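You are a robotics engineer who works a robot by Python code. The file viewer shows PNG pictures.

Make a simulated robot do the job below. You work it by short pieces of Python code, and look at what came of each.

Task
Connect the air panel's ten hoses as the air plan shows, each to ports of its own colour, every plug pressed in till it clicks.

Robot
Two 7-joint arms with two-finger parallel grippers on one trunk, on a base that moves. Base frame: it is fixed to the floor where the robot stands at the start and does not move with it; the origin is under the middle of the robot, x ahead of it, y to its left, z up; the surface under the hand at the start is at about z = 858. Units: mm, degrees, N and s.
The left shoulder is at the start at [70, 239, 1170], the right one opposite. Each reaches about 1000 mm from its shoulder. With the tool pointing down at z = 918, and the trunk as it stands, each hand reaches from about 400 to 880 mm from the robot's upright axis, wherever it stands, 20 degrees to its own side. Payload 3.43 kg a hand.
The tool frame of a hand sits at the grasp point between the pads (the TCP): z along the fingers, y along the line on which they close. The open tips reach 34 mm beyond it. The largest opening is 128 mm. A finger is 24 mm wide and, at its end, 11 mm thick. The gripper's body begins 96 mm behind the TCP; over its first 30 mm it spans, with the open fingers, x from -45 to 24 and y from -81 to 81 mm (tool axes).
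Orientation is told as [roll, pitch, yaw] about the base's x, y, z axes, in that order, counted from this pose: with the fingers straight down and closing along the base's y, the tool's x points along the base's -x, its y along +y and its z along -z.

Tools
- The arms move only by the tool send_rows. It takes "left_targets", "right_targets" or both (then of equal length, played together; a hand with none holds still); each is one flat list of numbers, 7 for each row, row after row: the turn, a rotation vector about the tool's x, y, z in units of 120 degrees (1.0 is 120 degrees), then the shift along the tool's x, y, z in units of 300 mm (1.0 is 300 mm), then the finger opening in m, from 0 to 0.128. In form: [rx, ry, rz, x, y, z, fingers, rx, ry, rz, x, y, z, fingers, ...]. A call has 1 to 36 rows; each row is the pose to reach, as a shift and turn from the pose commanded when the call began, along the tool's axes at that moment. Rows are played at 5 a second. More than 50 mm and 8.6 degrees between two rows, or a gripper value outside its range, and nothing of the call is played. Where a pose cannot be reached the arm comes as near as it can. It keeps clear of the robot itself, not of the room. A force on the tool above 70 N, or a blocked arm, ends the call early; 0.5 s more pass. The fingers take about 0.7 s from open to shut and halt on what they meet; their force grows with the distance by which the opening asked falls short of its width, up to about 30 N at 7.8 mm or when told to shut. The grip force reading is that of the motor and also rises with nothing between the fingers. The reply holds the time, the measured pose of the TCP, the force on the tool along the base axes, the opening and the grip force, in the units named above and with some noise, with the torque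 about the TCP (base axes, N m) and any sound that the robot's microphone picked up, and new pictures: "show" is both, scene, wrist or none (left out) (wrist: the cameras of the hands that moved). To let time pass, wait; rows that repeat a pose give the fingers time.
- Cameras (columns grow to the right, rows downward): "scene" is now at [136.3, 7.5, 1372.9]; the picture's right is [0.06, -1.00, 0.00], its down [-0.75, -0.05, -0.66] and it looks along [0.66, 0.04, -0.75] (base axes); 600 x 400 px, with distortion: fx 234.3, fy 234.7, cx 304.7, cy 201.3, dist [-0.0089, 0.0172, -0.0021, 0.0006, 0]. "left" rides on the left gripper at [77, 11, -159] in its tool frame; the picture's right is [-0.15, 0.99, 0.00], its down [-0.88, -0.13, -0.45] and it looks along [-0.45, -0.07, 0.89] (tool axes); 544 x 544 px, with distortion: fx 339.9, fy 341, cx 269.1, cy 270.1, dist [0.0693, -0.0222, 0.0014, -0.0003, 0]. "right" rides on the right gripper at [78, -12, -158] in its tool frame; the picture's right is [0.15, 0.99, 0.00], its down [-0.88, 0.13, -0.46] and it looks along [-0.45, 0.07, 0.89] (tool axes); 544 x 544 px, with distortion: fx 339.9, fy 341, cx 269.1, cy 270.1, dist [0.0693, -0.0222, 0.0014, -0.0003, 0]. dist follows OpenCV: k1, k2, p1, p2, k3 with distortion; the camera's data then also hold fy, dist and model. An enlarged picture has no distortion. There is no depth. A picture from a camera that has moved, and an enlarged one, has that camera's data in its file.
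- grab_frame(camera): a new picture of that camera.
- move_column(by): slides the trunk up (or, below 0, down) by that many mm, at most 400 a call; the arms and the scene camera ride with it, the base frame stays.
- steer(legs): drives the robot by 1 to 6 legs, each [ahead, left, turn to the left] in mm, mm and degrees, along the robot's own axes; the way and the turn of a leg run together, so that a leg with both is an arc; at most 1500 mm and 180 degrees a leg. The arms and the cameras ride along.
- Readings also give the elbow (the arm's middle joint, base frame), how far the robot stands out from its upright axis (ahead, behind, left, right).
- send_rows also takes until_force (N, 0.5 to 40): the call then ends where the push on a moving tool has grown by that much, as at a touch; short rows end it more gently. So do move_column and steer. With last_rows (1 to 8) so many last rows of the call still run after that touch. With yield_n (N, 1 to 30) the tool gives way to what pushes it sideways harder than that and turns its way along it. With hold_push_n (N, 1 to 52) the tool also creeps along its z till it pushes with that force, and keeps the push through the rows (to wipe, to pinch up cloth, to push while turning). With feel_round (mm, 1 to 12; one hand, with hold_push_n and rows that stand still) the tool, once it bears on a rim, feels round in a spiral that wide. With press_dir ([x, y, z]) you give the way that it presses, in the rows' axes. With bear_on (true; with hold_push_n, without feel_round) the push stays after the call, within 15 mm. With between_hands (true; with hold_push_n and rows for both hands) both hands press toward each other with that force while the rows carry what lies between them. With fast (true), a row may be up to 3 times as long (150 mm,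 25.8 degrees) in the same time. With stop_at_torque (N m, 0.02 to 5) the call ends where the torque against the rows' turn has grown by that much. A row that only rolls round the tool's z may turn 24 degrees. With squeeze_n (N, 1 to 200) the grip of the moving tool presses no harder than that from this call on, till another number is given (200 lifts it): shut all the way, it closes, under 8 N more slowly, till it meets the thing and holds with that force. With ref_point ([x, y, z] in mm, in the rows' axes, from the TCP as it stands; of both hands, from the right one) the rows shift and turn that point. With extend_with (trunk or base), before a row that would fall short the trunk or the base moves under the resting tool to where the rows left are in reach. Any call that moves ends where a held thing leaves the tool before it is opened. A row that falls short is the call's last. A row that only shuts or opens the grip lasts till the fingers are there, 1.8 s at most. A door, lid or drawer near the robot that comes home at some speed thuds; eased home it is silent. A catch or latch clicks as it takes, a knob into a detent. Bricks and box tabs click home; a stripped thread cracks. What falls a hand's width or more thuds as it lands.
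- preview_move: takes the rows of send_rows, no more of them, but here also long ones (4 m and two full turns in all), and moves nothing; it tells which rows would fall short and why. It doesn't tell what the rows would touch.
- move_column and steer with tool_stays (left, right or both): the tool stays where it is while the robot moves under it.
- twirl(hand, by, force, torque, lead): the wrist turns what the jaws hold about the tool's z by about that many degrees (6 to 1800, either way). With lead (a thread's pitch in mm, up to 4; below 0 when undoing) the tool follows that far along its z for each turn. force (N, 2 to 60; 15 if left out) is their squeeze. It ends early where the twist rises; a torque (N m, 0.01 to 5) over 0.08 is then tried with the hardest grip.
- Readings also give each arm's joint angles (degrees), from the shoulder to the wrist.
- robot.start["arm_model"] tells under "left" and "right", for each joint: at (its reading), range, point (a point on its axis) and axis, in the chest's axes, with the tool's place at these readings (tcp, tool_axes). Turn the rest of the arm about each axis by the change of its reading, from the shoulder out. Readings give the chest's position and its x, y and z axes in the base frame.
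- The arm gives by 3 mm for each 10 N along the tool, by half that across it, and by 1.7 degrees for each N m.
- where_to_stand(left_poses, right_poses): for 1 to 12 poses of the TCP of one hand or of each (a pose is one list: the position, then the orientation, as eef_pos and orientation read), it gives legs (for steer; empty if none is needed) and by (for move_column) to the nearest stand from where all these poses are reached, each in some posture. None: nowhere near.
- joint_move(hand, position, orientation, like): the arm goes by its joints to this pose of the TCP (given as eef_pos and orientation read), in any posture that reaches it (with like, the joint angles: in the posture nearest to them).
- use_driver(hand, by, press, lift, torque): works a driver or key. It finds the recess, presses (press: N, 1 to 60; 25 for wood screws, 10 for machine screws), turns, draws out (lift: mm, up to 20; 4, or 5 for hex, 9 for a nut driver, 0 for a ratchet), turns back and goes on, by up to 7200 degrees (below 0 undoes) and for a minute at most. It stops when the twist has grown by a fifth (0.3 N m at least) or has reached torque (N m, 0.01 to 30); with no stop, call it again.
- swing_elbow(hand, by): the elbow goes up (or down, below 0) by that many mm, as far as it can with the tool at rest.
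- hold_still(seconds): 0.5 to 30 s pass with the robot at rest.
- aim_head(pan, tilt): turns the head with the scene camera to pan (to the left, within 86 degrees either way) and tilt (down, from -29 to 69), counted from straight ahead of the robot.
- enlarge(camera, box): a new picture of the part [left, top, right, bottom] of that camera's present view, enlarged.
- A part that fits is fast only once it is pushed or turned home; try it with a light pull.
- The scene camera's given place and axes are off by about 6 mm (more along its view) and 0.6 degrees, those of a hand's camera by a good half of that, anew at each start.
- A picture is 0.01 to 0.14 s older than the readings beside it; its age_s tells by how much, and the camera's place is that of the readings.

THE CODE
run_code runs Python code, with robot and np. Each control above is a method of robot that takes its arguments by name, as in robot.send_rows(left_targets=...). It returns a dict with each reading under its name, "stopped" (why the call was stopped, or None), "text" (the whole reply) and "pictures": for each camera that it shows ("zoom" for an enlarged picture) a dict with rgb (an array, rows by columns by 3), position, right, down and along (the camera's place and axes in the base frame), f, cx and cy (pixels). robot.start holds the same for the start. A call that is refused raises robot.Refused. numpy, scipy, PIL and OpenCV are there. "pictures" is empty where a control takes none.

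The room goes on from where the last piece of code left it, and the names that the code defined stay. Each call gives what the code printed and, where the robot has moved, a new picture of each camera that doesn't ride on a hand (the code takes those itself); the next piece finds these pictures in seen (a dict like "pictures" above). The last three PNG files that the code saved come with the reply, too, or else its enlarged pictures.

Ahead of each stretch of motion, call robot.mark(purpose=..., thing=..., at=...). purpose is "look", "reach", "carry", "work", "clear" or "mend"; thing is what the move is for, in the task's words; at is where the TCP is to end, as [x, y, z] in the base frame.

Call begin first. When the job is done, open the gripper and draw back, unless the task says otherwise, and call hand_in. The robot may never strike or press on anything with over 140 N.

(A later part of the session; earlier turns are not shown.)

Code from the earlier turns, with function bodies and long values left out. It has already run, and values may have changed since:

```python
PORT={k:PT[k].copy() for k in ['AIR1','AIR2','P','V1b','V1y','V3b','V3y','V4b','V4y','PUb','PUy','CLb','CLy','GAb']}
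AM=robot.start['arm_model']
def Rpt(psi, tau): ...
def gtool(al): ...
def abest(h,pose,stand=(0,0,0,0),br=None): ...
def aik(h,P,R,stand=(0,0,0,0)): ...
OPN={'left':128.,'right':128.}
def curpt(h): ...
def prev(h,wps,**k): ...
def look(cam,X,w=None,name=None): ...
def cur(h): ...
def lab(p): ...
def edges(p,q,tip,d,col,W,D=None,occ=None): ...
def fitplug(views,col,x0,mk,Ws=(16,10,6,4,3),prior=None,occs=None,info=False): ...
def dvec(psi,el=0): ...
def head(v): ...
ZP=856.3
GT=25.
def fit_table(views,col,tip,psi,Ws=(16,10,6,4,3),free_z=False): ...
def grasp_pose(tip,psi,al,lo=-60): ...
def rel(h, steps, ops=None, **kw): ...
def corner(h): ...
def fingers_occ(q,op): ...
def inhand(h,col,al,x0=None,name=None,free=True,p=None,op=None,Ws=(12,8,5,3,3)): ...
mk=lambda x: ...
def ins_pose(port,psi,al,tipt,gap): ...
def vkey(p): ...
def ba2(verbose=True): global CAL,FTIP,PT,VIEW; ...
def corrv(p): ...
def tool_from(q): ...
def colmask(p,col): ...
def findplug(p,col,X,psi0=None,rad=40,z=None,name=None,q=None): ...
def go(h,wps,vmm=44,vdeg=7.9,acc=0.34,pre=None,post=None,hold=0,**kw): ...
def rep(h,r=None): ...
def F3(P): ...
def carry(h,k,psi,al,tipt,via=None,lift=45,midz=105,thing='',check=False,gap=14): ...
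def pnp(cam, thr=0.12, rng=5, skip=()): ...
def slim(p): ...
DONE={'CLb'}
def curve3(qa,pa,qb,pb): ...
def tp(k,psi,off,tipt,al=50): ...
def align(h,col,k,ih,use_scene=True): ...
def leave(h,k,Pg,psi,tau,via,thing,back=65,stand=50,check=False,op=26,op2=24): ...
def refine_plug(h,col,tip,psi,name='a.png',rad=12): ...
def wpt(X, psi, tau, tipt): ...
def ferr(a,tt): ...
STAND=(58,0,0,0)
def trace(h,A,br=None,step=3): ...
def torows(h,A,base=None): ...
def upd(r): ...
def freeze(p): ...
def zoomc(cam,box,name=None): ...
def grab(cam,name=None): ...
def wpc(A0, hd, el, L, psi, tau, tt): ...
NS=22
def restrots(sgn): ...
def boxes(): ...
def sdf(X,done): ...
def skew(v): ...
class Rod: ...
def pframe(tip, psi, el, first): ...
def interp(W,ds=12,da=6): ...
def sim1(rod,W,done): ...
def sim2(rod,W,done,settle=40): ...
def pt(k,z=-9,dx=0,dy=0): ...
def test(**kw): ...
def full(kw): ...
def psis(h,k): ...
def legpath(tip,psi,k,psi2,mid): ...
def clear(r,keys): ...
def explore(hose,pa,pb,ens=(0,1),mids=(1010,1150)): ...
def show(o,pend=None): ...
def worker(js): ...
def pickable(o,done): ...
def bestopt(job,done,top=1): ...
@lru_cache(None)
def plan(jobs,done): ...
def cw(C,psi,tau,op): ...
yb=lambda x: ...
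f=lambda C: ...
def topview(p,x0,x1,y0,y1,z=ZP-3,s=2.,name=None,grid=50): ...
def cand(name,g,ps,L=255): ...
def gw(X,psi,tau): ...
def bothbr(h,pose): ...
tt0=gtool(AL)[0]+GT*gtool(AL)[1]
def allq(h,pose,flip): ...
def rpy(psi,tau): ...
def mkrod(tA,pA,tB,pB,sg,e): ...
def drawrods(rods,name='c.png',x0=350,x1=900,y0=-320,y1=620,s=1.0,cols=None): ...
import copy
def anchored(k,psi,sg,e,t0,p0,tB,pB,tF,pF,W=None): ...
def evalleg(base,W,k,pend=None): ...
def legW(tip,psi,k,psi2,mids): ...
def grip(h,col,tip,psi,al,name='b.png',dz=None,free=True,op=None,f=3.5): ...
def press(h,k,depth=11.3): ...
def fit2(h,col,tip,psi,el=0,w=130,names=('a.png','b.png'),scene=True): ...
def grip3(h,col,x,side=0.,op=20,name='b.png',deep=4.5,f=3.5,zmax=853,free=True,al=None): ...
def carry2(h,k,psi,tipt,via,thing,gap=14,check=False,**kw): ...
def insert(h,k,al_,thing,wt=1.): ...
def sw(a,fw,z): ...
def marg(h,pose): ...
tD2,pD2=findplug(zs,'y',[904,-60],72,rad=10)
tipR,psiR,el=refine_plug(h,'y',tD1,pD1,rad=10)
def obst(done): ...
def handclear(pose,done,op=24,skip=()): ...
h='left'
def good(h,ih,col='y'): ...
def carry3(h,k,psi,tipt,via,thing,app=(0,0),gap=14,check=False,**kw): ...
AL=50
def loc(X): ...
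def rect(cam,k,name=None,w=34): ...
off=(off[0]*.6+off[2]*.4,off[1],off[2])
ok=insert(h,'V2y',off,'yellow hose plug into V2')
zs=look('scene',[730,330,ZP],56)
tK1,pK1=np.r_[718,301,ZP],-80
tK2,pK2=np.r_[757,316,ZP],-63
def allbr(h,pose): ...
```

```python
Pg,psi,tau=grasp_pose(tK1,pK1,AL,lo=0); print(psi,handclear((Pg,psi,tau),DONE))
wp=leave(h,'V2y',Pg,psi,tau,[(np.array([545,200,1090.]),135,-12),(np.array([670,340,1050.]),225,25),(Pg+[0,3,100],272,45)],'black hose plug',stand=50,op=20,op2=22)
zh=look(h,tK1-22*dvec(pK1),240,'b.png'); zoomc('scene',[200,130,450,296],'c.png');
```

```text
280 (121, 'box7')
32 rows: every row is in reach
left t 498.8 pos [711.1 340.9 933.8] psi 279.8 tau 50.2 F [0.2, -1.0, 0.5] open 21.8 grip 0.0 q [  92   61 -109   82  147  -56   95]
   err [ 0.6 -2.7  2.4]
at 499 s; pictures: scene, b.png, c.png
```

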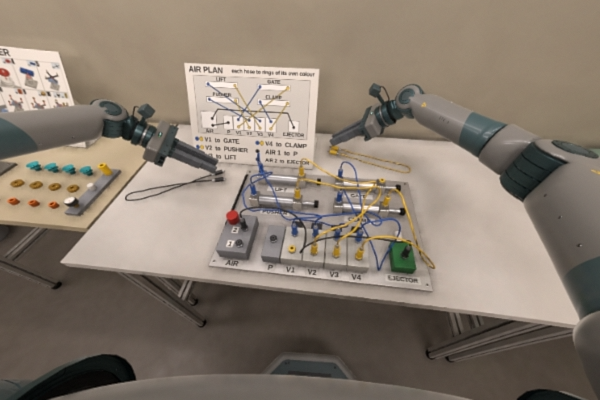

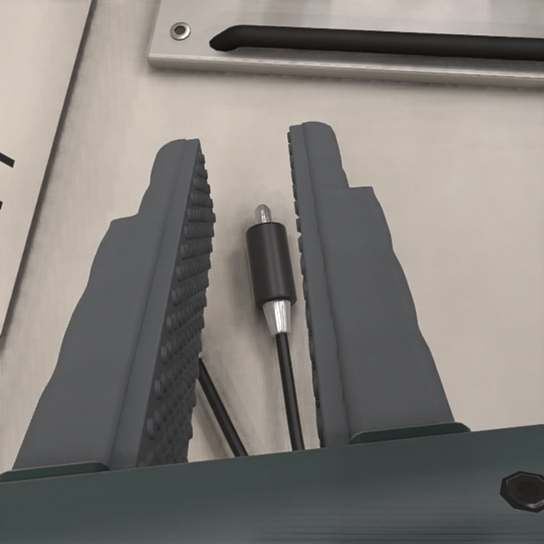

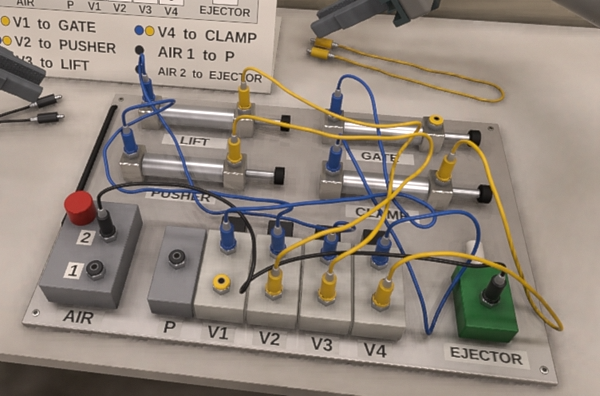

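```python
h='right'; tipR,psiR,el=refine_plug(h,'y',tipR,psiR,rad=8)
R0s={e:mkrod(tipR,psiR,tD2,pD2,1,e) for e in (0,1,2)}; L1={}
for ps in (-90,100,125,150):
    rs=[]
    for e in (0,1,2):
        r=copy.deepcopy(R0s[e]); sim1(r,legpath(tipR,psiR,'GAy',ps,990)+[pt('GAy')+[ps,-90]],DONE|{'GAy'}); rs.append(r)
    L1[ps]=rs; fr=[(r.x[-1]+9*r.R[-1][:,0],head(r.R[-1][:,0])) for r in rs]
    print(ps,[(np.round(a).astype(int).tolist(),round(b),handclear(grasp_pose(np.r_[a[:2],ZP],b,62),DONE|{'GAy'})[0],marg(h,grasp_pose(np.r_[a[:2],ZP],b,62))) for a,b in fr],[np.round(r.x[NS//2]).astype(int).tolist() for r in rs])
DONE.add('GAy'); O={}
for ps in (100,150,-90):
    base=L1[ps]; ft=np.mean([r.x[-1]+9*r.R[-1][:,0] for r in base],0); ft[2]=ZP; fp=np.mean([head(r.R[-1][:,0]) for r in base])
    print(ps,end=' '); O[ps]=evalleg(base,legW(ft,fp,'V1y',-3,[[800,-20,1020,fp-20,-30],[620,30,1070,15,-65]]),'V1y')
DONE.discard('GAy')
drawrods(L1[100]+L1[150],'b.png',x1=1000,y0=-520,y1=320); drawrods(O[100]+O[150],'c.png')
```

```text
fit n [[17, 73, 15]] inl 1.00
  plug tip [882.9 -30.7 856.3] psi 72.9 score 366
  refined [883.  -30.5  72.9] z 855.8 free fit z 856.0 el -0.2
-90 [([903, -63, 852], 29, -14, 8), ([887, -68, 852], 28, -22, 6), ([904, -56, 854], 37, -13, 25)] [[652, -222, 848], [621, -197, 846], [666, -235, 847]]
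100 [([912, -38, 852], 64, 53, 40), ([903, -45, 852], 66, 49, 40), ([910, -38, 854], 66, 56, 39)] [[825, -318, 862], [814, -329, 855], [814, -319, 857]]
125 [([911, -36, 852], 66, 58, 37), ([906, -39, 852], 69, 59, 35), ([910, -36, 854], 68, 61, 34)] [[831, -320, 861], [823, -324, 855], [817, -319, 856]]
150 [([911, -34, 852], 68, 62, 35), ([908, -33, 852], 71, 66, 30), ([910, -34, 854], 71, 67, 31)] [[834, -320, 858], [831, -320, 855], [818, -318, 856]]
100 own 150 [(54, 'P'), (127, 'AIR1')] top [972, 979, 972] hp [[637, -3, 885], [638, -9, 916], [620, -25, 873]]
150 own 146 [(55, 'P'), (127, 'AIR1')] top [973, 979, 972] hp [[626, -20, 883], [626, -19, 891], [616, -29, 864]]
-90 own 99 [(55, 'P'), (127, 'AIR1')] top [981, 985, 976] hp [[482, -154, 914], [488, -156, 938], [490, -147, 893]]
at 499 s; pictures: a.png, b.png, c.png
```

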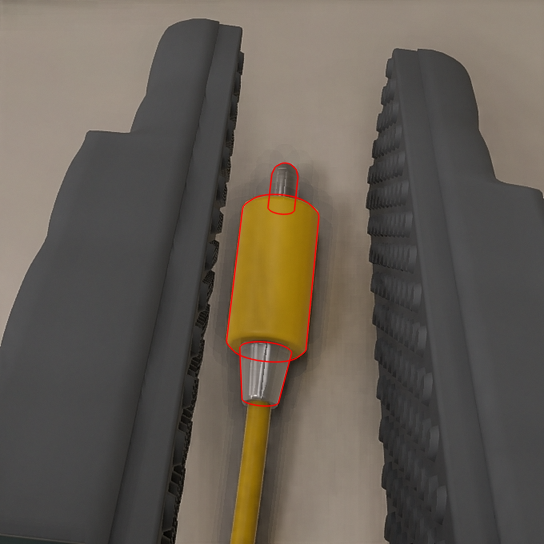

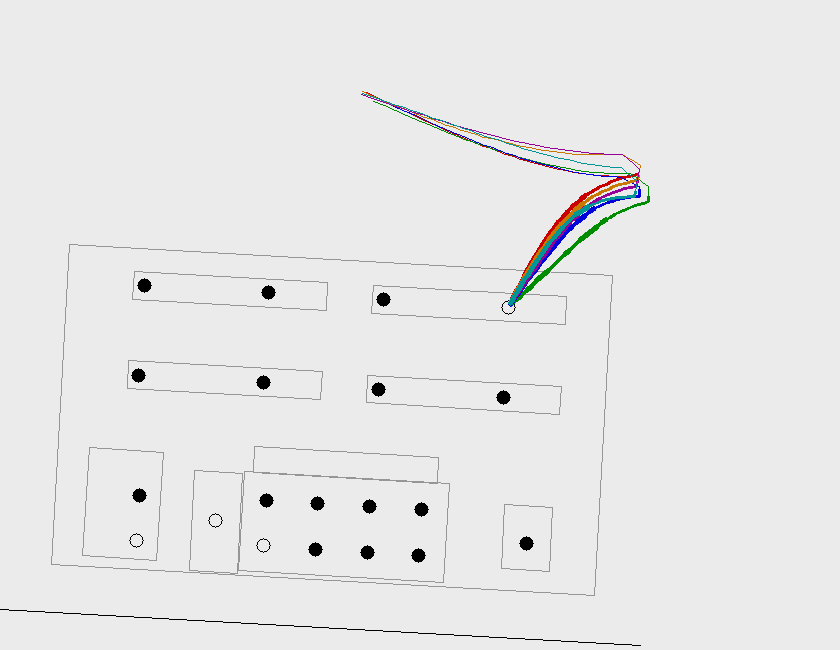

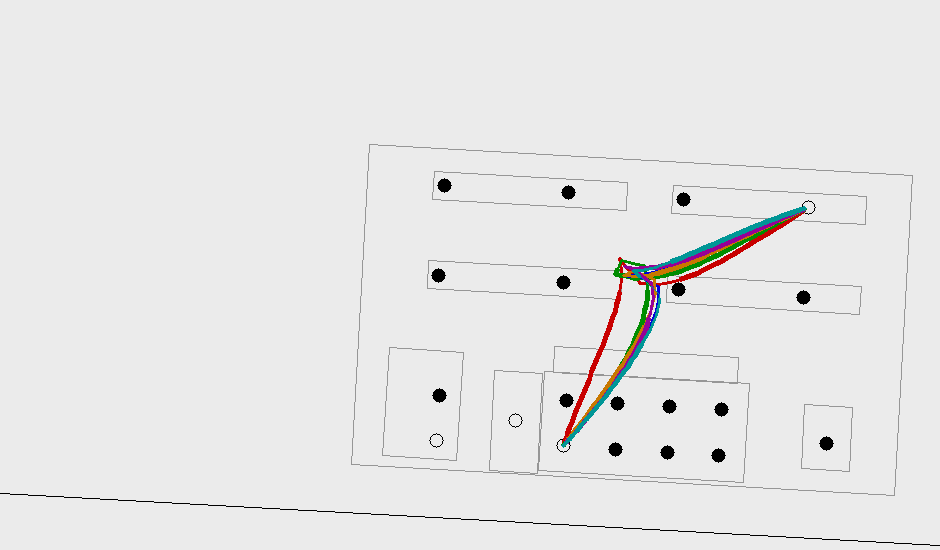

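```python
AL=50
ih=grip3(h,'y',np.r_[tipR-0.5*dvec(psiR),psiR,0],op=20,deep=5.5)
ok=ih is not None and good(h,ih,'y'); print(ok)
if ok:
    tt=ih[0]; P0,psi0,tau0=curpt(h)
    ok=carry2(h,'GAy',98,tt,[(P0+[0,0,42],psi0,tau0-4),wpt([815,-105,960],82,15,tt),wpt([725,-178,985],93,-22,tt)],'yellow hose plug to GATE')
    if ok: off=align(h,'y','GAy',ih)
    zoomc('scene',[250,110,480,263],'c.png')
```

```text
right t 501.6 pos [868.6 -74.  879.9] psi 72.7 tau 50.1 F [-0.2, 0.5, 1.3] open 20.2 grip 0.1 q [ 72  26 -78  58 -65  51 -58]
   ["stopped in row 5 (right hand): the force on the tool changed by as much as was asked; the commanded pose now lies on the row's line, as far along as the tool got"]
   err [-1.3 -1.   4.5]
corner [874.1 -56.4 848.9]
right t 502.1 pos [870.9 -73.7 879.8] psi 72.7 tau 50.2 F [0.7, 0.4, 0.8] open 12.4 grip 30.0 q [ 72  26 -78  58 -65  51 -58]
  fit n [[17, 10, 14]] inl 0.91
  in hand: along 1.52 side -0.32 up 0.76 yaw -0.66 pitch 0.01 tip [10.23 -0.32 49.97]
True
15 rows: every row is in reach
right t 505.8 pos [ 686.6 -162.9  966.9] psi 98.2 tau -40.2 F [-0.9, -0.9, 0.1] open 12.4 grip 30.0 q [ 106   12 -120   92  -90  101  -23]
   err [-3.1  1.5  5.2]
  pnp right 1 ['GAy'] [-0.03 -0.76 -0.16  0.02 -0.   -0.  ] worst 0.8
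  pnp scene 4  [ 0.06 -0.02  0.1  -0.    0.    0.  ] worst 0.3
  fit n [[21, 10, 7], [0, 11, 9]] inl 0.90
  offset: model [-3.56  2.8  19.18] [-0.75 -0.24]  fit [-3.23  1.55 18.23] [-0.82  1.03] along view -1.59
at 506 s; pictures: scene, a.png, b.png, c.png
```

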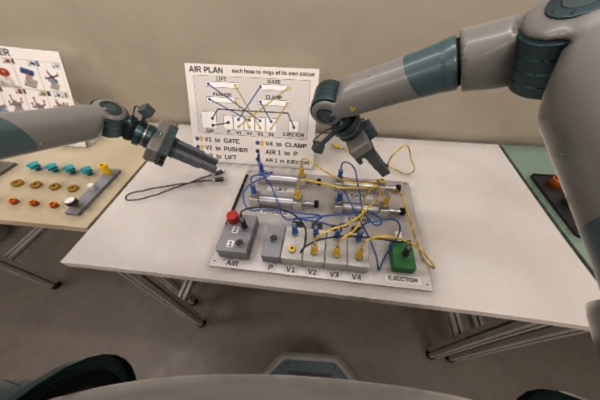

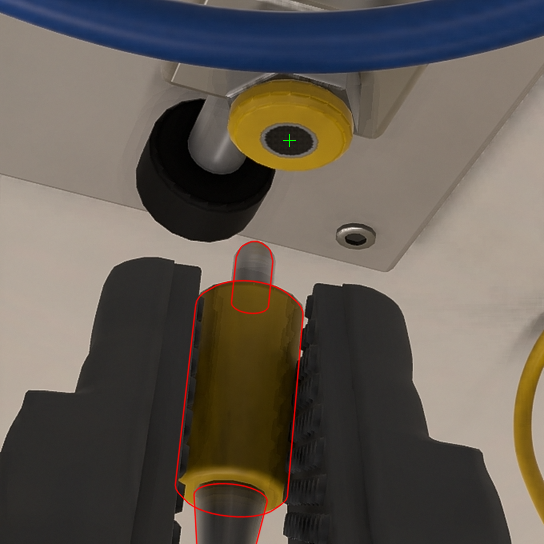

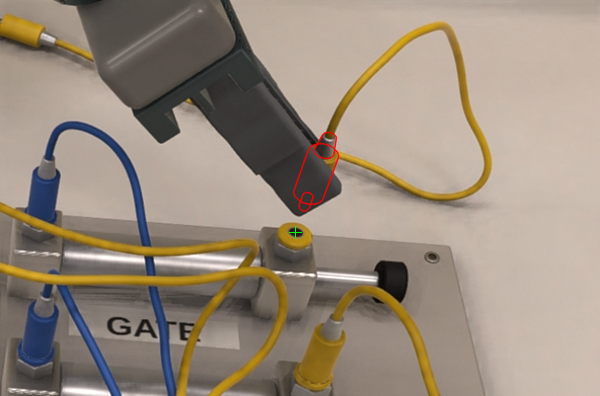

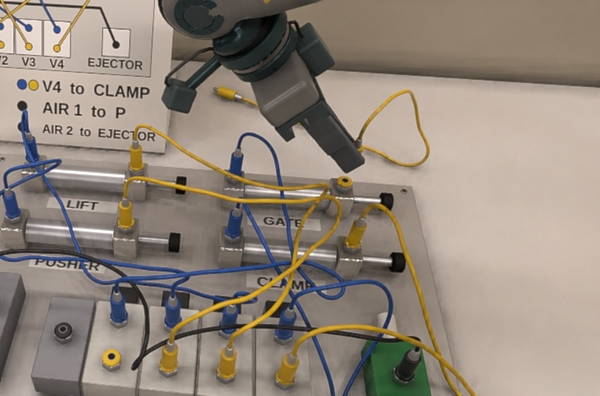

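```python
off=align(h,'y','GAy',ih)
off=(off[0]*.6+off[2]*.4,off[1],off[2])
ok=insert(h,'GAy',off,'yellow hose plug into GATE'); print(ok,DONE)
zs=look('scene',[900,-60,ZP],50); tD2,pD2=findplug(zs,'y',[900,-60],66,rad=25,name='a.png')
```

```text
pnp right 1 ['GAy'] [-0.03 -0.76 -0.16  0.02 -0.   -0.  ] worst 0.8
  pnp scene 4  [ 0.06 -0.03  0.1  -0.    0.    0.  ] worst 0.3
  fit n [[21, 10, 7], [0, 11, 9]] inl 0.87
  offset: model [-3.56  2.8  19.18] [-0.75 -0.24]  fit [-3.28  1.57 18.24] [-0.91  1.03] along view -1.57
right t 508.2 pos [ 690.4 -163.7  942.5] psi 98.0 tau -41.4 F [-2.4, 0.2, 0.0] open 12.0 grip 29.9 q [ 104   10 -121   91  -92  100  -22]
   ["stopped in row 9 (right hand): the force on the tool changed by as much as was asked; the commanded pose now lies on the row's line, as far along as the tool got"]
   depth 5.2
right t 509.9 pos [ 690.1 -162.   935.9] psi 97.9 tau -41.9 F [-3.5, 0.1, 13.2] open 12.0 grip 30.3 q [ 103   10 -121   91  -93  100  -22]
   ['heard: snap']
right t 510.8 pos [ 689.7 -163.4  937.1] psi 98.0 tau -41.1 F [-3.1, 2.9, -3.1] open 12.0 grip 30.0 q [ 104   11 -121   91  -92  100  -22]
True {'V1b', 'V2y', 'V3y', 'PUy', 'V3b', 'AIR2', 'EJ', 'PUb', 'CLy', 'GAb', 'V4y', 'LIb', 'GAy', 'CLb', 'V4b', 'V2b', 'LIy'}
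  fit n [[8, 6, 7]] inl 0.74
  plug tip [910.7 -38.  856.3] psi 57.9 score 5
at 511 s; pictures: scene, b.png, c.png, a.png
```

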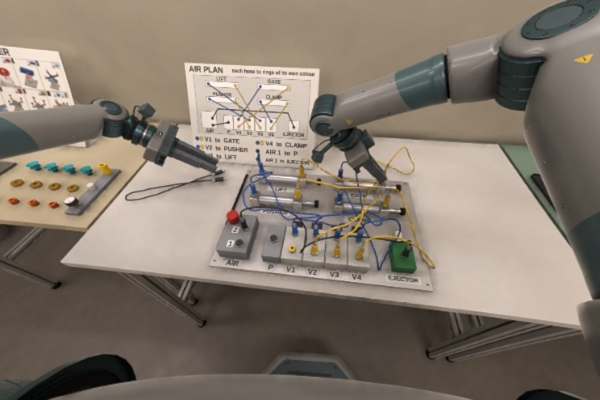

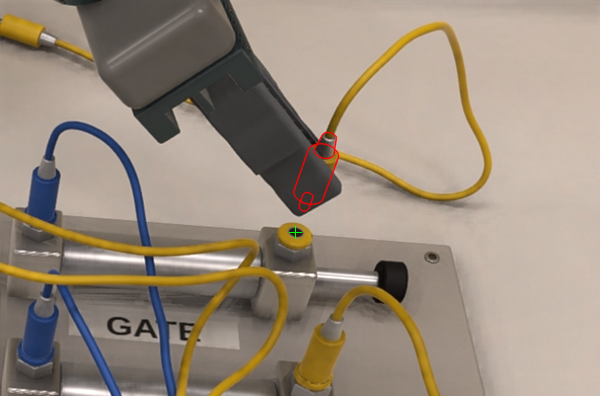

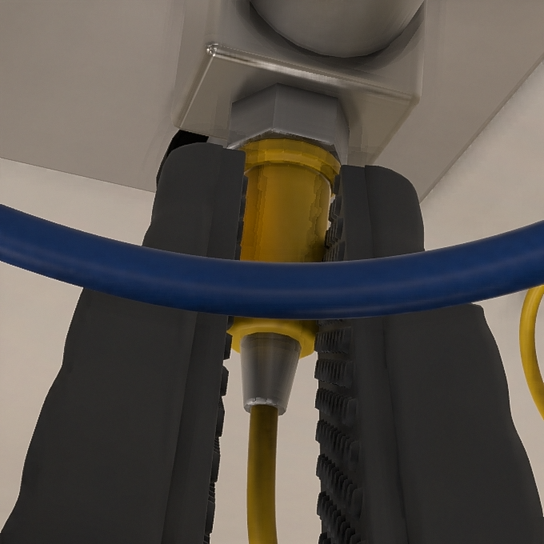

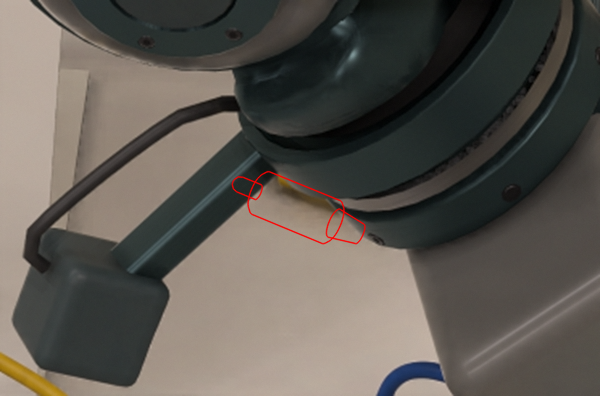

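```python
AL=62
tD2,pD2=np.r_[911,-36,ZP],64
Pg,psi,tau=grasp_pose(tD2,pD2,AL,lo=-100); print(handclear((Pg,psi,tau),DONE),marg(h,(Pg,psi,tau)))
wp=leave(h,'GAy',Pg,psi,tau,[(np.array([765,-105,1060.]),85,0),(Pg+[-20,-5,120],68,46)],'yellow hose second plug',stand=50,op2=24)
tip2,psi2,el=refine_plug(h,'y',tD2,pD2,rad=16)
zoomc('scene',[250,110,480,263],'c.png');
```

```text
(52, 'box9') 41
18 rows: every row is in reach
right t 515.9 pos [888.9 -82.  924.5] psi 64.1 tau 62.0 F [-0.3, 1.0, 0.7] open 24.3 grip 0.0 q [ 71  30 -75  65 -61  38 -56]
   err [-0.5 -1.7 -2.4]
  fit n [[0, 35, 11]] inl 0.73
  plug tip [921.2 -43.3 856.3] psi 71.0 score 283
  refined [926.7 -46.9  62.6] z 855.6 free fit z 858.6 el -2.3
at 516 s; pictures: scene, a.png, c.png
```

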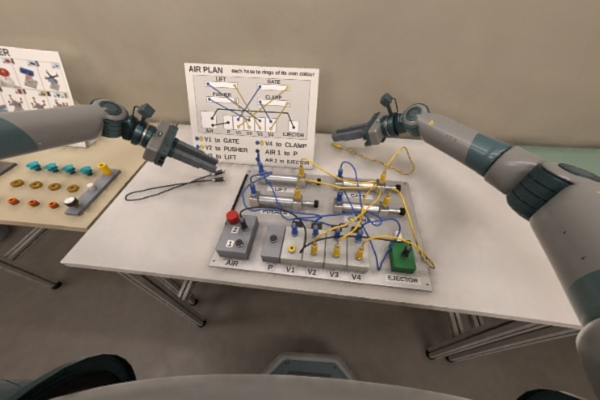

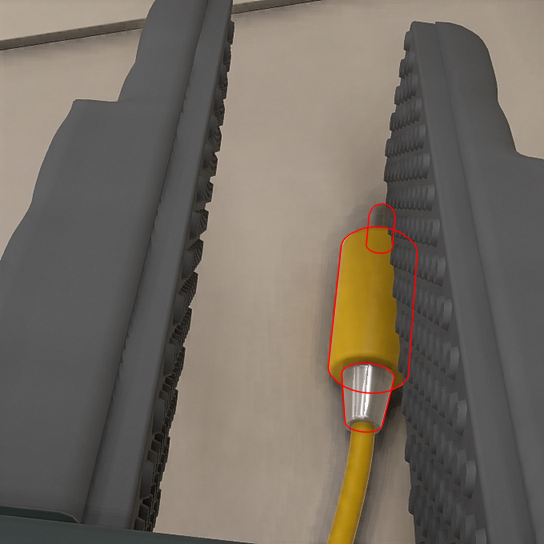

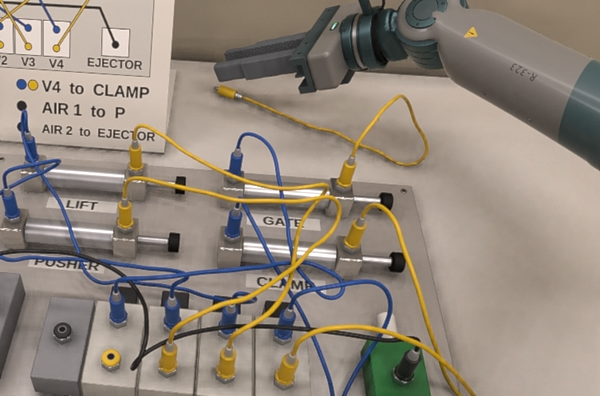

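```python
x=fit2(h,'y',tip2,psi2,0,names=('a.png','c.png'))
if np.linalg.norm(x[:2]-tip2[:2])<3 and abs(x[3]-psi2)<4:
    xg=np.r_[(x[:2]+tip2[:2])/2,ZP,(x[3]+psi2)/2,0]
    ih=grip3(h,'y',xg,op=24,deep=5.5)
    if ih: print(good(h,ih,'y'))
```

```text
fit n [[6, 36, 13], [22, 72, 15]] inl 1.00
  fit2 [927.  -46.9 855.3  62.3   0.1] centre z 855.3
right t 518.8 pos [904.6 -90.5 875.8] psi 62.7 tau 61.9 F [0.5, 0.8, 0.3] open 24.3 grip 0.1 q [ 67  27 -72  56 -58  40 -63]
   err [0.8 0.8 4.5]
corner [915.6 -68.7 849.2]
right t 519.5 pos [904.3 -91.3 876.3] psi 62.6 tau 62.1 F [1.1, 0.5, 1.0] open 12.4 grip 29.2 q [ 66  27 -72  56 -59  40 -63]
  fit n [[14, 12, 12]] inl 0.98
  in hand: along -1.22 side 0.40 up 1.36 yaw 0.98 pitch -0.20 tip [ 5.66  0.4  51.54]
True
at 520 s; pictures: scene, a.png, c.png, b.png
```

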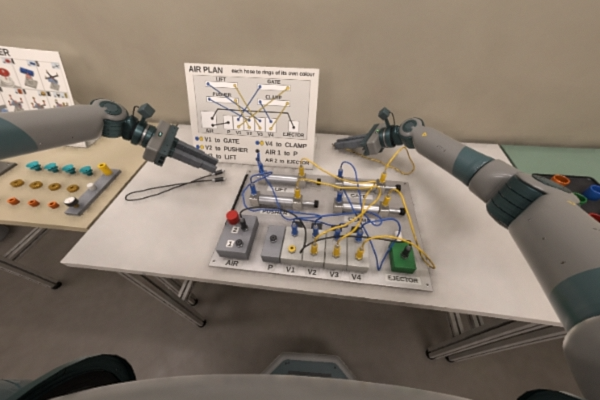

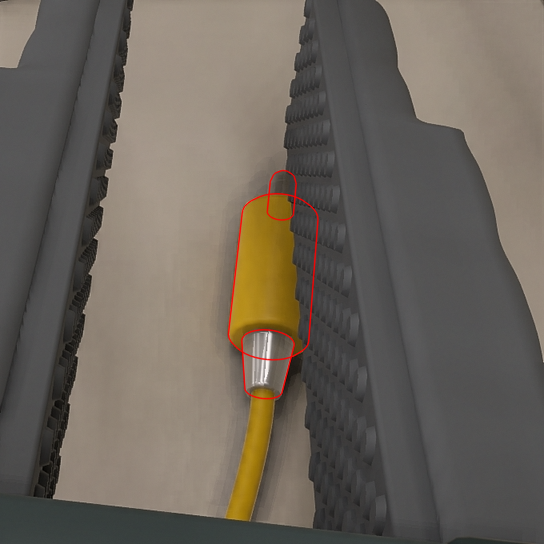

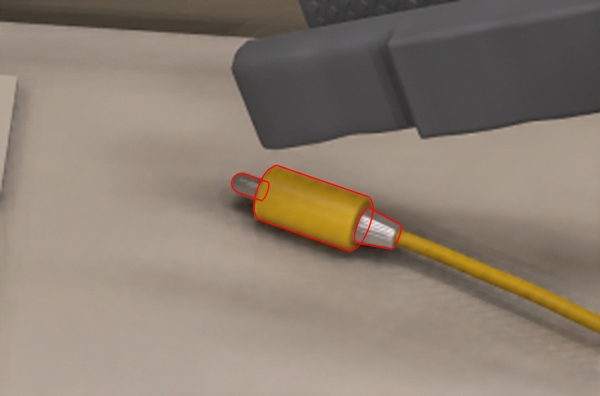

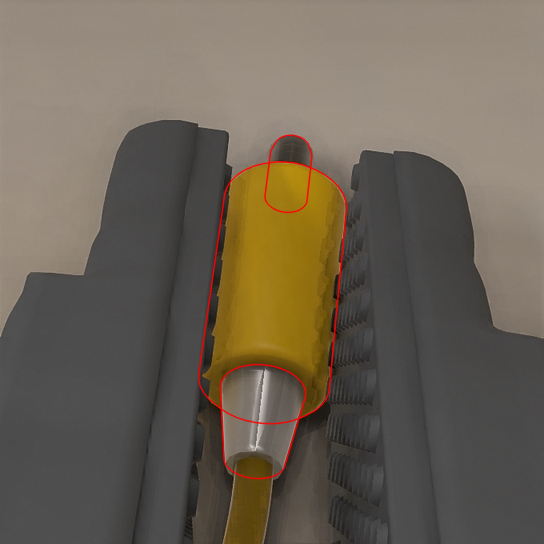

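```python
tt=ih[0]; P0,psi0,tau0=curpt(h)
via=[(P0+[0,0,45],psi0,tau0-5),wpt([850,-70,1010],50,32,tt),wpt([690,-10,1110],25,5,tt),wpt([500,50,1075],3,-18,tt)]
ok=carry3(h,'V1y',-3,tt,via,'yellow hose plug to V1',app=(-8,3))
if ok: off=align(h,'y','V1y',ih)
zoomc('scene',[200,130,450,296],'c.png');
```

```text
20 rows: every row is in reach
right t 524.0 pos [471.3  58.4 964.4] psi -3.0 tau -28.1 F [0.1, -0.8, 0.0] open 12.4 grip 30.5 q [ 107    7 -113  102  -46   69   80]
   err [-1.9  2.3  1.3]
  pnp right 1 ['AIR1'] [-0.12 -0.92 -0.29  0.02 -0.01  0.01] worst 0.9
  pnp scene 3  [ 0.06  0.04  0.04 -0.    0.   -0.01] worst 0.2
  fit n [[16, 12, 12], [0, 46, 1]] inl 0.97
  offset: model [-0.33  2.54 15.52] [-0.32 -1.02]  fit [-1.33  2.58 14.19] [ 0.96 -0.8 ] along view -1.64
at 524 s; pictures: scene, a.png, b.png, c.png
```

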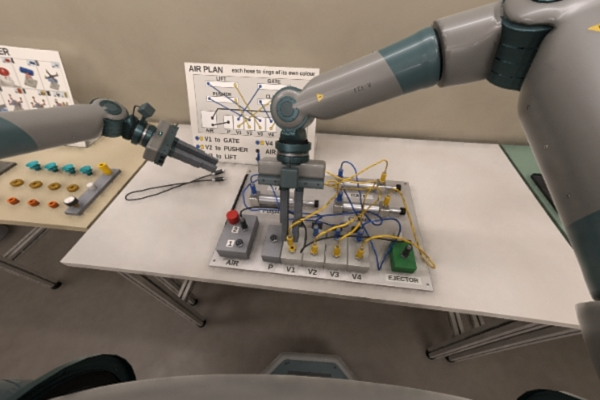

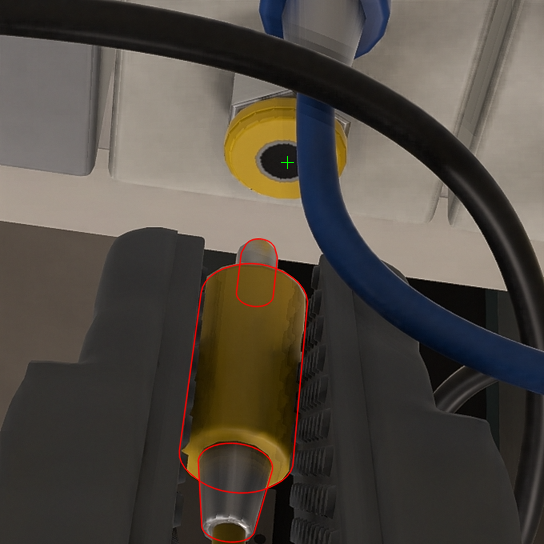

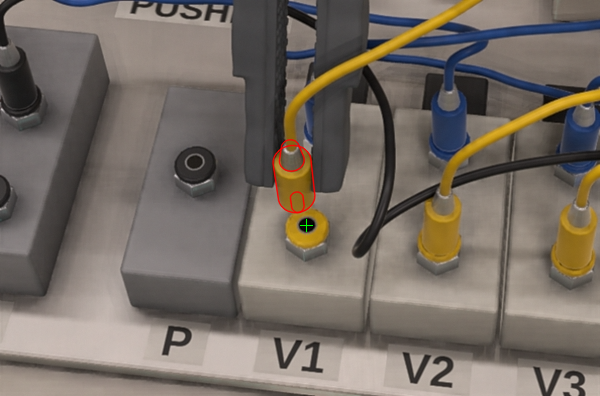

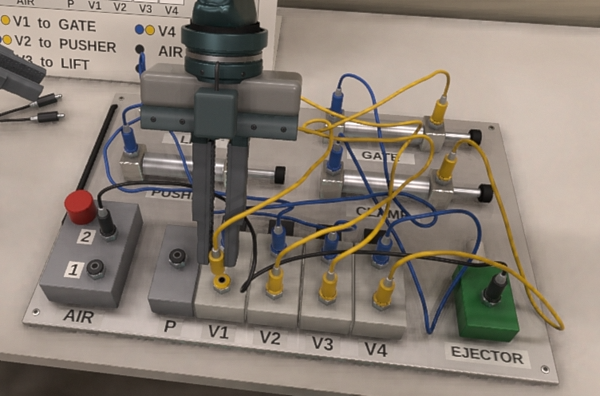

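```python
off=(off[0]*.7+off[2]*.3,off[1],off[2])
ok=insert(h,'V1y',off,'yellow hose plug into V1'); print(ok,DONE)
look('scene',PORT['V1y']+[0,0,15],50,'b.png');
```

```text
right t 526.1 pos [474.   53.4 945.4] psi -3.1 tau -29.3 F [-2.2, -0.7, 5.3] open 12.4 grip 30.6 q [ 105    8 -114  101  -47   68   79]
   depth 3.9
right t 527.8 pos [475.4  54.5 939.9] psi -3.2 tau -29.6 F [-1.1, -2.2, 19.7] open 12.4 grip 30.0 q [ 104    7 -114  101  -47   68   78]
   ['heard: snap']
right t 528.6 pos [475.4  54.1 939.8] psi -3.2 tau -29.1 F [-1.1, 1.7, -3.4] open 12.4 grip 29.8 q [ 105    8 -114  102  -48   68   79]
True {'V1b', 'V2y', 'V3y', 'PUy', 'V3b', 'AIR2', 'EJ', 'PUb', 'CLy', 'GAb', 'V4y', 'LIb', 'V1y', 'GAy', 'CLb', 'V4b', 'V2b', 'LIy'}
at 529 s; pictures: scene, c.png, b.png
```

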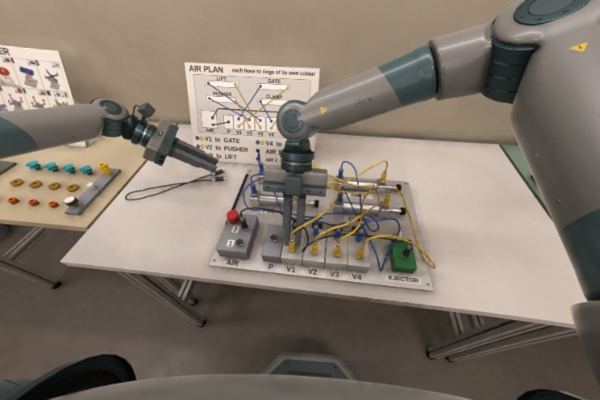

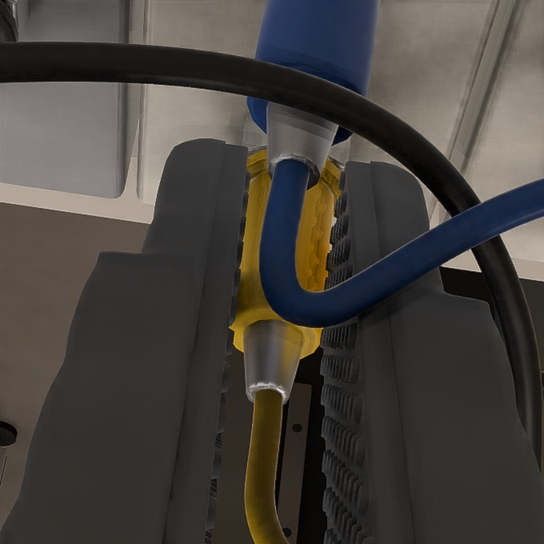

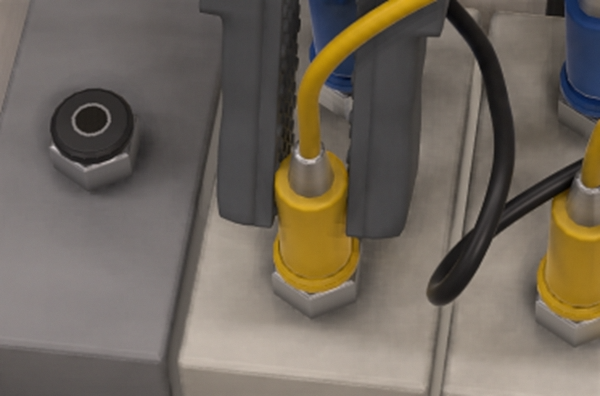

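```python
P0,psi0,tau0=curpt(h); R0=cur(h)[1]; OPN[h]=24
PARKR=(np.array([560,-340,1110.]),-75,-12,30)
wp=[(P0-R0[:,2]*80,psi0,tau0,24),(np.array([535,0,1100.]),-15,-22),PARKR]
r=prev(h,wp)
if 'every row' in r['text']:
    robot.mark(purpose='clear',thing='yellow hose plug in V1',at=F3(PARKR[0])); go(h,wp,pre=24)
zoomc('scene',[200,130,450,296],'c.png'); grab('right','b.png')
AL=50; h='left'
zs=look('scene',[730,330,ZP],56)
tK1,pK1=findplug(zs,'k',[714,323],-78,rad=12,name='a.png'); tK2,pK2=findplug(zs,'k',[747,337],-62,rad=12)
```

```text
15 rows: every row is in reach
right t 533.3 pos [ 562.  -340.9 1112. ] psi -74.7 tau -11.7 F [0.3, 0.4, -0.4] open 29.6 grip 0.1 q [ 135   60 -124  111  -58   83  118]
   err [ 2.  -0.9  2. ]
  fit n [[24, 73, 14]] inl 0.89
  plug tip [726.5 303.7 848.1] psi -78.5 score 317
  fit n [[25, 39, 16]] inl 0.79
  plug tip [749.7 311.5 856.3] psi -73.2 score 341
at 533 s; pictures: scene, c.png, b.png, a.png
```

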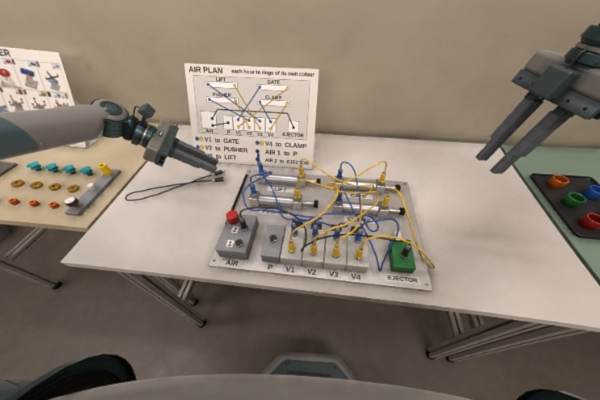

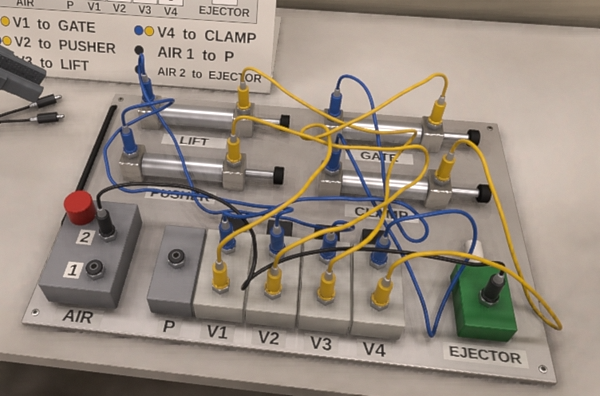

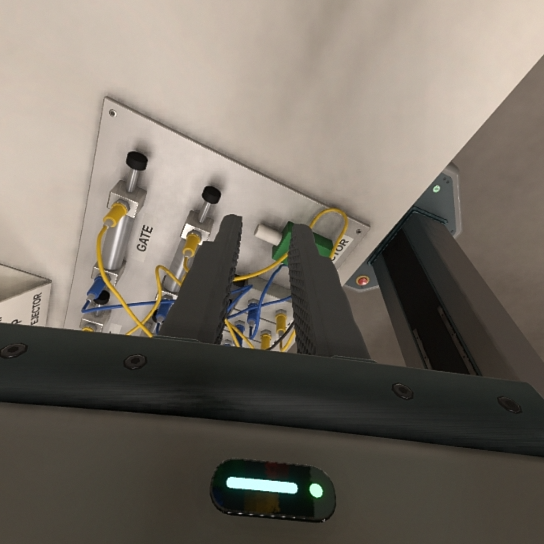

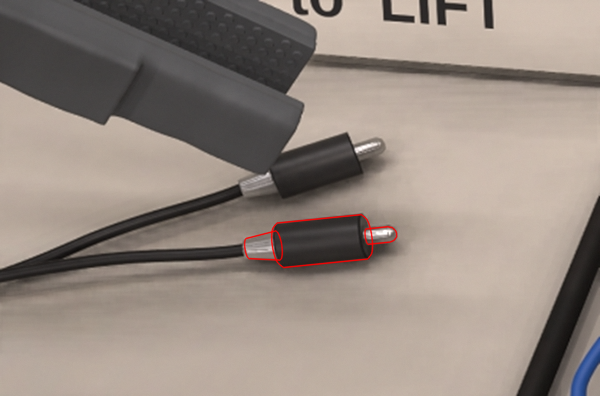

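```python
tK1,pK1,el=refine_plug(h,'k',np.r_[718,301,ZP],-79,rad=8); pK1%=360; tK2,pK2=np.r_[757,316,ZP],297
def leftok(t,p,al=50):
    o=allbr('left',grasp_pose(t,p,al)); return [(m,q[5],q[6]) for m,q in (o or []) if q[5]<0 and m>0]
R0s={e:mkrod(tK1,pK1,tK2,pK2,1,e) for e in (0,1,2)}; L1={}
for k,pss in (('AIR1',(75,)),('P',(20,50,75))):
    for ps in pss:
        for nm,mids in {'lo':[[600,290,980,200,-35],[490,230,1010,120,-70]],'hi':[[620,280,1060,200,-35],[490,220,1080,120,-70]],'left':[[600,350,960,200,-35],[470,300,1000,120,-70]]}.items():
            rs=[]
            for e in (0,1,2):
                r=copy.deepcopy(R0s[e]); sim1(r,legW(tK1,pK1,k,ps,mids)+[pt(k)+[ps,-90]],DONE|{k}); rs.append(r)
            L1[k,ps,nm]=rs; fr=[(r.x[-1]+9*r.R[-1][:,0],head(r.R[-1][:,0])) for r in rs]
            print(k,ps,nm,[(np.round(a).astype(int).tolist(),round(b),handclear(grasp_pose(np.r_[a[:2],ZP],b,50),DONE|{k})[0],leftok(np.r_[a[:2],ZP],b)) for a,b in fr],[np.round(r.x[NS//2]).astype(int).tolist() for r in rs])
drawrods(L1['AIR1',75,'lo']+L1['AIR1',75,'left'],'b.png'); drawrods(L1['P',75,'lo']+L1['P',20,'lo'],'c.png')
```

```text
fit n [[17, 70, 15]] inl 0.79
  plug tip [719.8 298.7 856.3] psi -78.0 score 314
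  refined [719.8 298.6 -77.9] z 856.1 free fit z 850.3 el 4.2
AIR1 75 lo [([823, 215, 853], 7, -8, [(33, -81, -103)]), ([802, 158, 853], -7, -9, [(29, -73, -112)]), ([820, 260, 855], 23, -9, [(33, -82, -71)])] [[546, 252, 849], [548, 266, 850], [549, 232, 848]]
AIR1 75 hi [([806, 207, 853], 0, -7, [(30, -76, -108)]), ([797, 156, 853], 0, -10, [(29, -81, -102)]), ([804, 249, 855], 20, 0, [(32, -83, -71)])] [[540, 289, 853], [553, 261, 850], [537, 258, 849]]
AIR1 75 left [([795, 234, 852], -8, -7, [(28, -67, -118)]), ([795, 207, 852], 10, -10, [(29, -86, -93)]), ([794, 291, 854], 13, 4, [(28, -84, -102)])] [[523, 331, 859], [537, 266, 849], [510, 275, 850]]
P 20 lo [([820, 218, 853], 13, -7, [(34, -81, -82)]), ([806, 183, 852], 20, -9, [(31, -84, -65)]), ([816, 264, 854], 32, -11, [(29, -86, -61)])] [[536, 240, 858], [531, 150, 846], [549, 168, 848]]
P 20 hi [([800, 218, 841], 20, -10, [(31, -84, -68)]), ([806, 156, 851], 18, -7, [(30, -83, -63)]), ([798, 255, 855], 35, -9, [(27, -88, -55)])] [[526, 199, 904], [540, 165, 849], [541, 178, 849]]
P 20 left [([784, 242, 848], -10, -2, [(26, -64, -120)]), ([785, 213, 850], 15, -9, [(28, -86, -75)]), ([789, 294, 855], 17, 0, [(28, -87, -96)])] [[492, 293, 851], [508, 144, 862], [503, 243, 860]]
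P 50 lo [([819, 233, 853], 16, -8, [(34, -80, -78)]), ([810, 167, 853], 11, -9, [(34, -81, -76)]), ([817, 268, 855], 27, -12, [(32, -83, -66)])] [[538, 239, 853], [551, 211, 859], [546, 217, 852]]
P 50 hi [([806, 215, 853], 18, -6, [(33, -82, -69)]), ([819, 156, 851], 13, -6, [(34, -81, -73)]), ([799, 258, 854], 32, -7, [(27, -88, -59)])] [[529, 244, 854], [546, 177, 849], [542, 193, 893]]
P 50 left [([790, 249, 852], -4, -6, [(27, -69, -115)]), ([800, 219, 842], 27, -10, [(28, -85, -58)]), ([793, 293, 854], 15, 1, [(28, -85, -98)])] [[497, 296, 855], [550, 188, 859], [505, 245, 857]]
P 75 lo [([821, 220, 853], 7, -6, [(33, -81, -103)]), ([809, 160, 854], 0, -8, [(31, -79, -103)]), ([823, 262, 855], 25, -13, [(33, -82, -67)])] [[535, 246, 857], [552, 245, 865], [549, 221, 851]]
P 75 hi [([806, 211, 853], 5, -9, [(30, -82, -104)]), ([797, 177, 853], 5, -10, [(29, -85, -99)]), ([800, 256, 854], 30, -8, [(28, -87, -60)])] [[522, 254, 858], [544, 258, 867], [540, 198, 895]]
P 75 left [([791, 248, 852], -5, -6, [(27, -68, -116)]), ([806, 206, 843], 16, -7, [(33, -81, -70)]), ([794, 289, 854], 13, 3, [(28, -83, -99)])] [[498, 296, 858], [555, 234, 874], [506, 248, 853]]
at 533 s; pictures: a.png, b.png, c.png
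```

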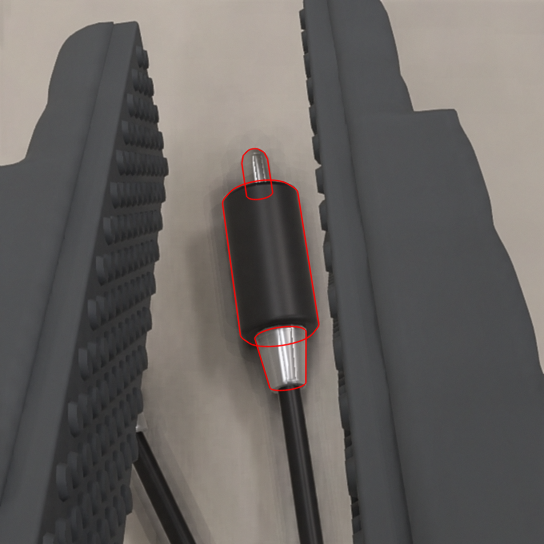

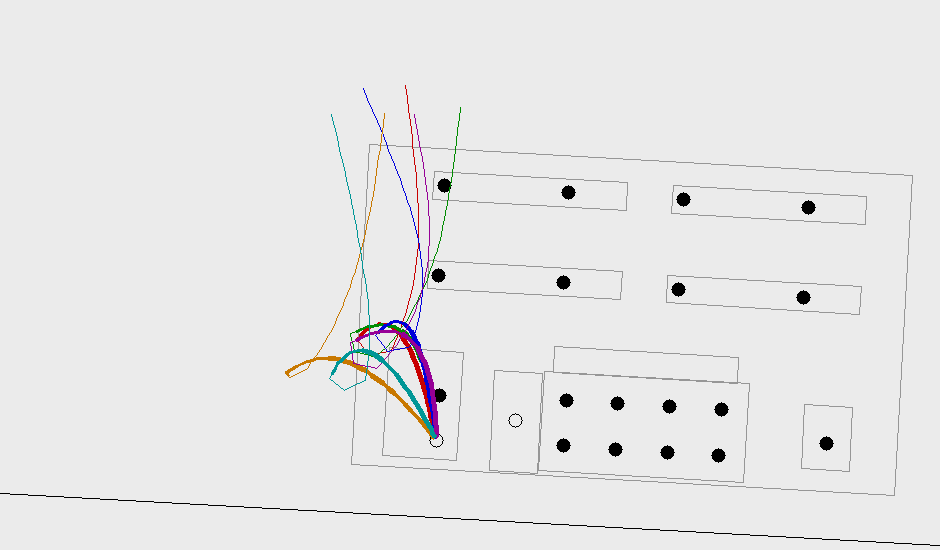

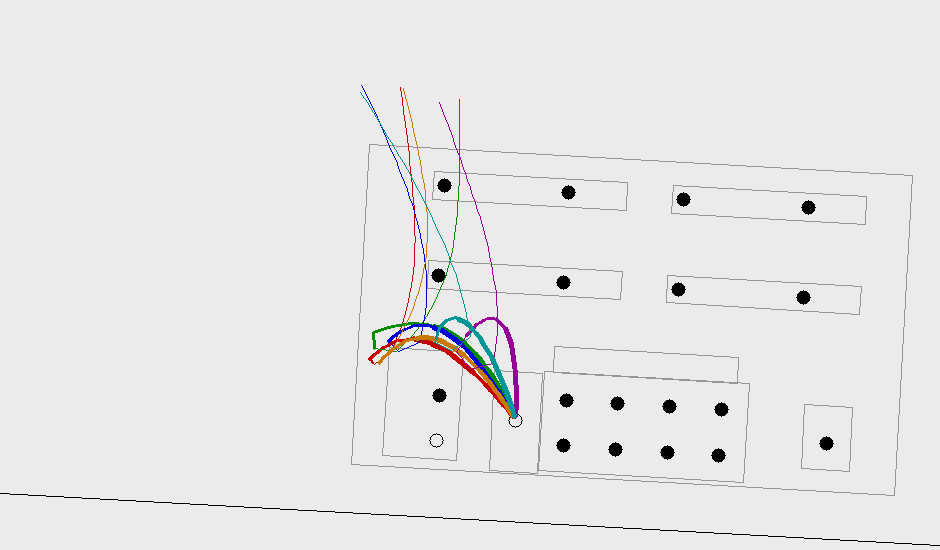

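```python
print([ (np.round(r.x[-1]+9*r.R[-1][:,0]),round(head(r.R[-1][:,0]))) for r in R0s.values()])
L1={}
opts={'e1':[[600,400,930,235,-15],[440,520,960,170,-45],[430,360,990,110,-70]],
      'e2':[[600,430,960,235,-15],[470,560,1050,170,-55],[440,380,1020,110,-75]],
      'f1':[[650,400,1020,235,-30],[560,480,1200,170,-65],[470,330,1080,110,-80]],
      'f2':[[650,400,1020,235,-30],[540,500,1260,170,-70],[470,330,1100,110,-80]],
      'f3':[[640,380,1000,235,-30],[500,440,1150,170,-65],[460,310,1060,110,-80]]}
for k,ps in (('AIR1',75),('P',50)):
    for nm,mids in opts.items():
        rs=[]
        for e in (0,1,2):
            r=copy.deepcopy(R0s[e]); sim1(r,legW(tK1,pK1,k,ps,mids)+[pt(k)+[ps,-90]],DONE|{k}); rs.append(r)
        L1[k,nm]=rs; fr=[(r.x[-1]+9*r.R[-1][:,0],head(r.R[-1][:,0])) for r in rs]
        print(k,nm,[(np.round(a).astype(int).tolist(),round(b),handclear(grasp_pose(np.r_[a[:2],ZP],b,50),DONE|{k})[0],[m[0] for m in leftok(np.r_[a[:2],ZP],b)]) for a,b in fr],[np.round(r.x[NS//2]).astype(int).tolist() for r in rs])
drawrods(L1['AIR1','e1']+L1['AIR1','e2'],'b.png'); drawrods(L1['AIR1','f1']+L1['AIR1','f3'],'c.png')
```

```text
[(array([758., 316., 852.]), -60), (array([757., 316., 851.]), -63), (array([758., 316., 854.]), -62)]
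AIR1 e1 [([751, 359, 852], 15, 52, [22]), ([750, 345, 851], 42, 6, [23]), ([753, 355, 854], 40, 11, [24])] [[460, 348, 860], [506, 256, 847], [499, 255, 846]]
AIR1 e2 [([734, 385, 852], 20, 54, [20]), ([749, 363, 852], 50, 7, [22]), ([749, 366, 854], 36, 19, [26])] [[445, 348, 860], [510, 258, 847], [488, 267, 849]]
AIR1 f1 [([732, 360, 852], 46, 7, [21]), ([669, 352, 852], 59, -10, [15]), ([753, 342, 854], 27, 12, [24])] [[580, 118, 851], [555, 78, 852], [475, 289, 851]]
AIR1 f2 [([665, 454, 852], 68, 49, [15]), ([605, 397, 852], 74, 13, [13]), ([659, 434, 854], 65, 36, [16])] [[604, 169, 853], [554, 103, 852], [573, 152, 852]]
AIR1 f3 [([747, 332, 852], 8, 41, [20]), ([714, 338, 852], 49, -10, [19]), ([763, 328, 854], 26, 7, [26])] [[456, 353, 861], [586, 77, 852], [486, 282, 850]]
P e1 [([742, 374, 852], 30, 33, [23]), ([728, 316, 846], 66, -12, [17]), ([754, 353, 854], 38, 9, [25])] [[468, 262, 852], [568, 108, 849], [492, 245, 857]]
P e2 [([729, 387, 852], 34, 38, [22]), ([746, 360, 852], 65, -8, [19]), ([749, 366, 854], 41, 14, [24])] [[463, 256, 852], [546, 189, 848], [493, 243, 856]]
P f1 [([718, 347, 852], 51, -3, [19]), ([640, 312, 852], 68, -7, [14]), ([753, 343, 854], 38, 5, [24])] [[592, 86, 851], [575, 23, 850], [488, 245, 859]]
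P f2 [([640, 398, 852], 75, 13, [14]), ([592, 339, 853], 76, -14, [13]), ([636, 388, 854], 70, 4, [14])] [[595, 108, 848], [532, 45, 845], [565, 101, 848]]
P f3 [([745, 337, 852], 24, 7, [22]), ([681, 305, 852], 57, -13, [16]), ([763, 330, 854], 32, 2, [28])] [[462, 249, 858], [587, 28, 850], [490, 245, 858]]
at 533 s; pictures: b.png, c.png
```

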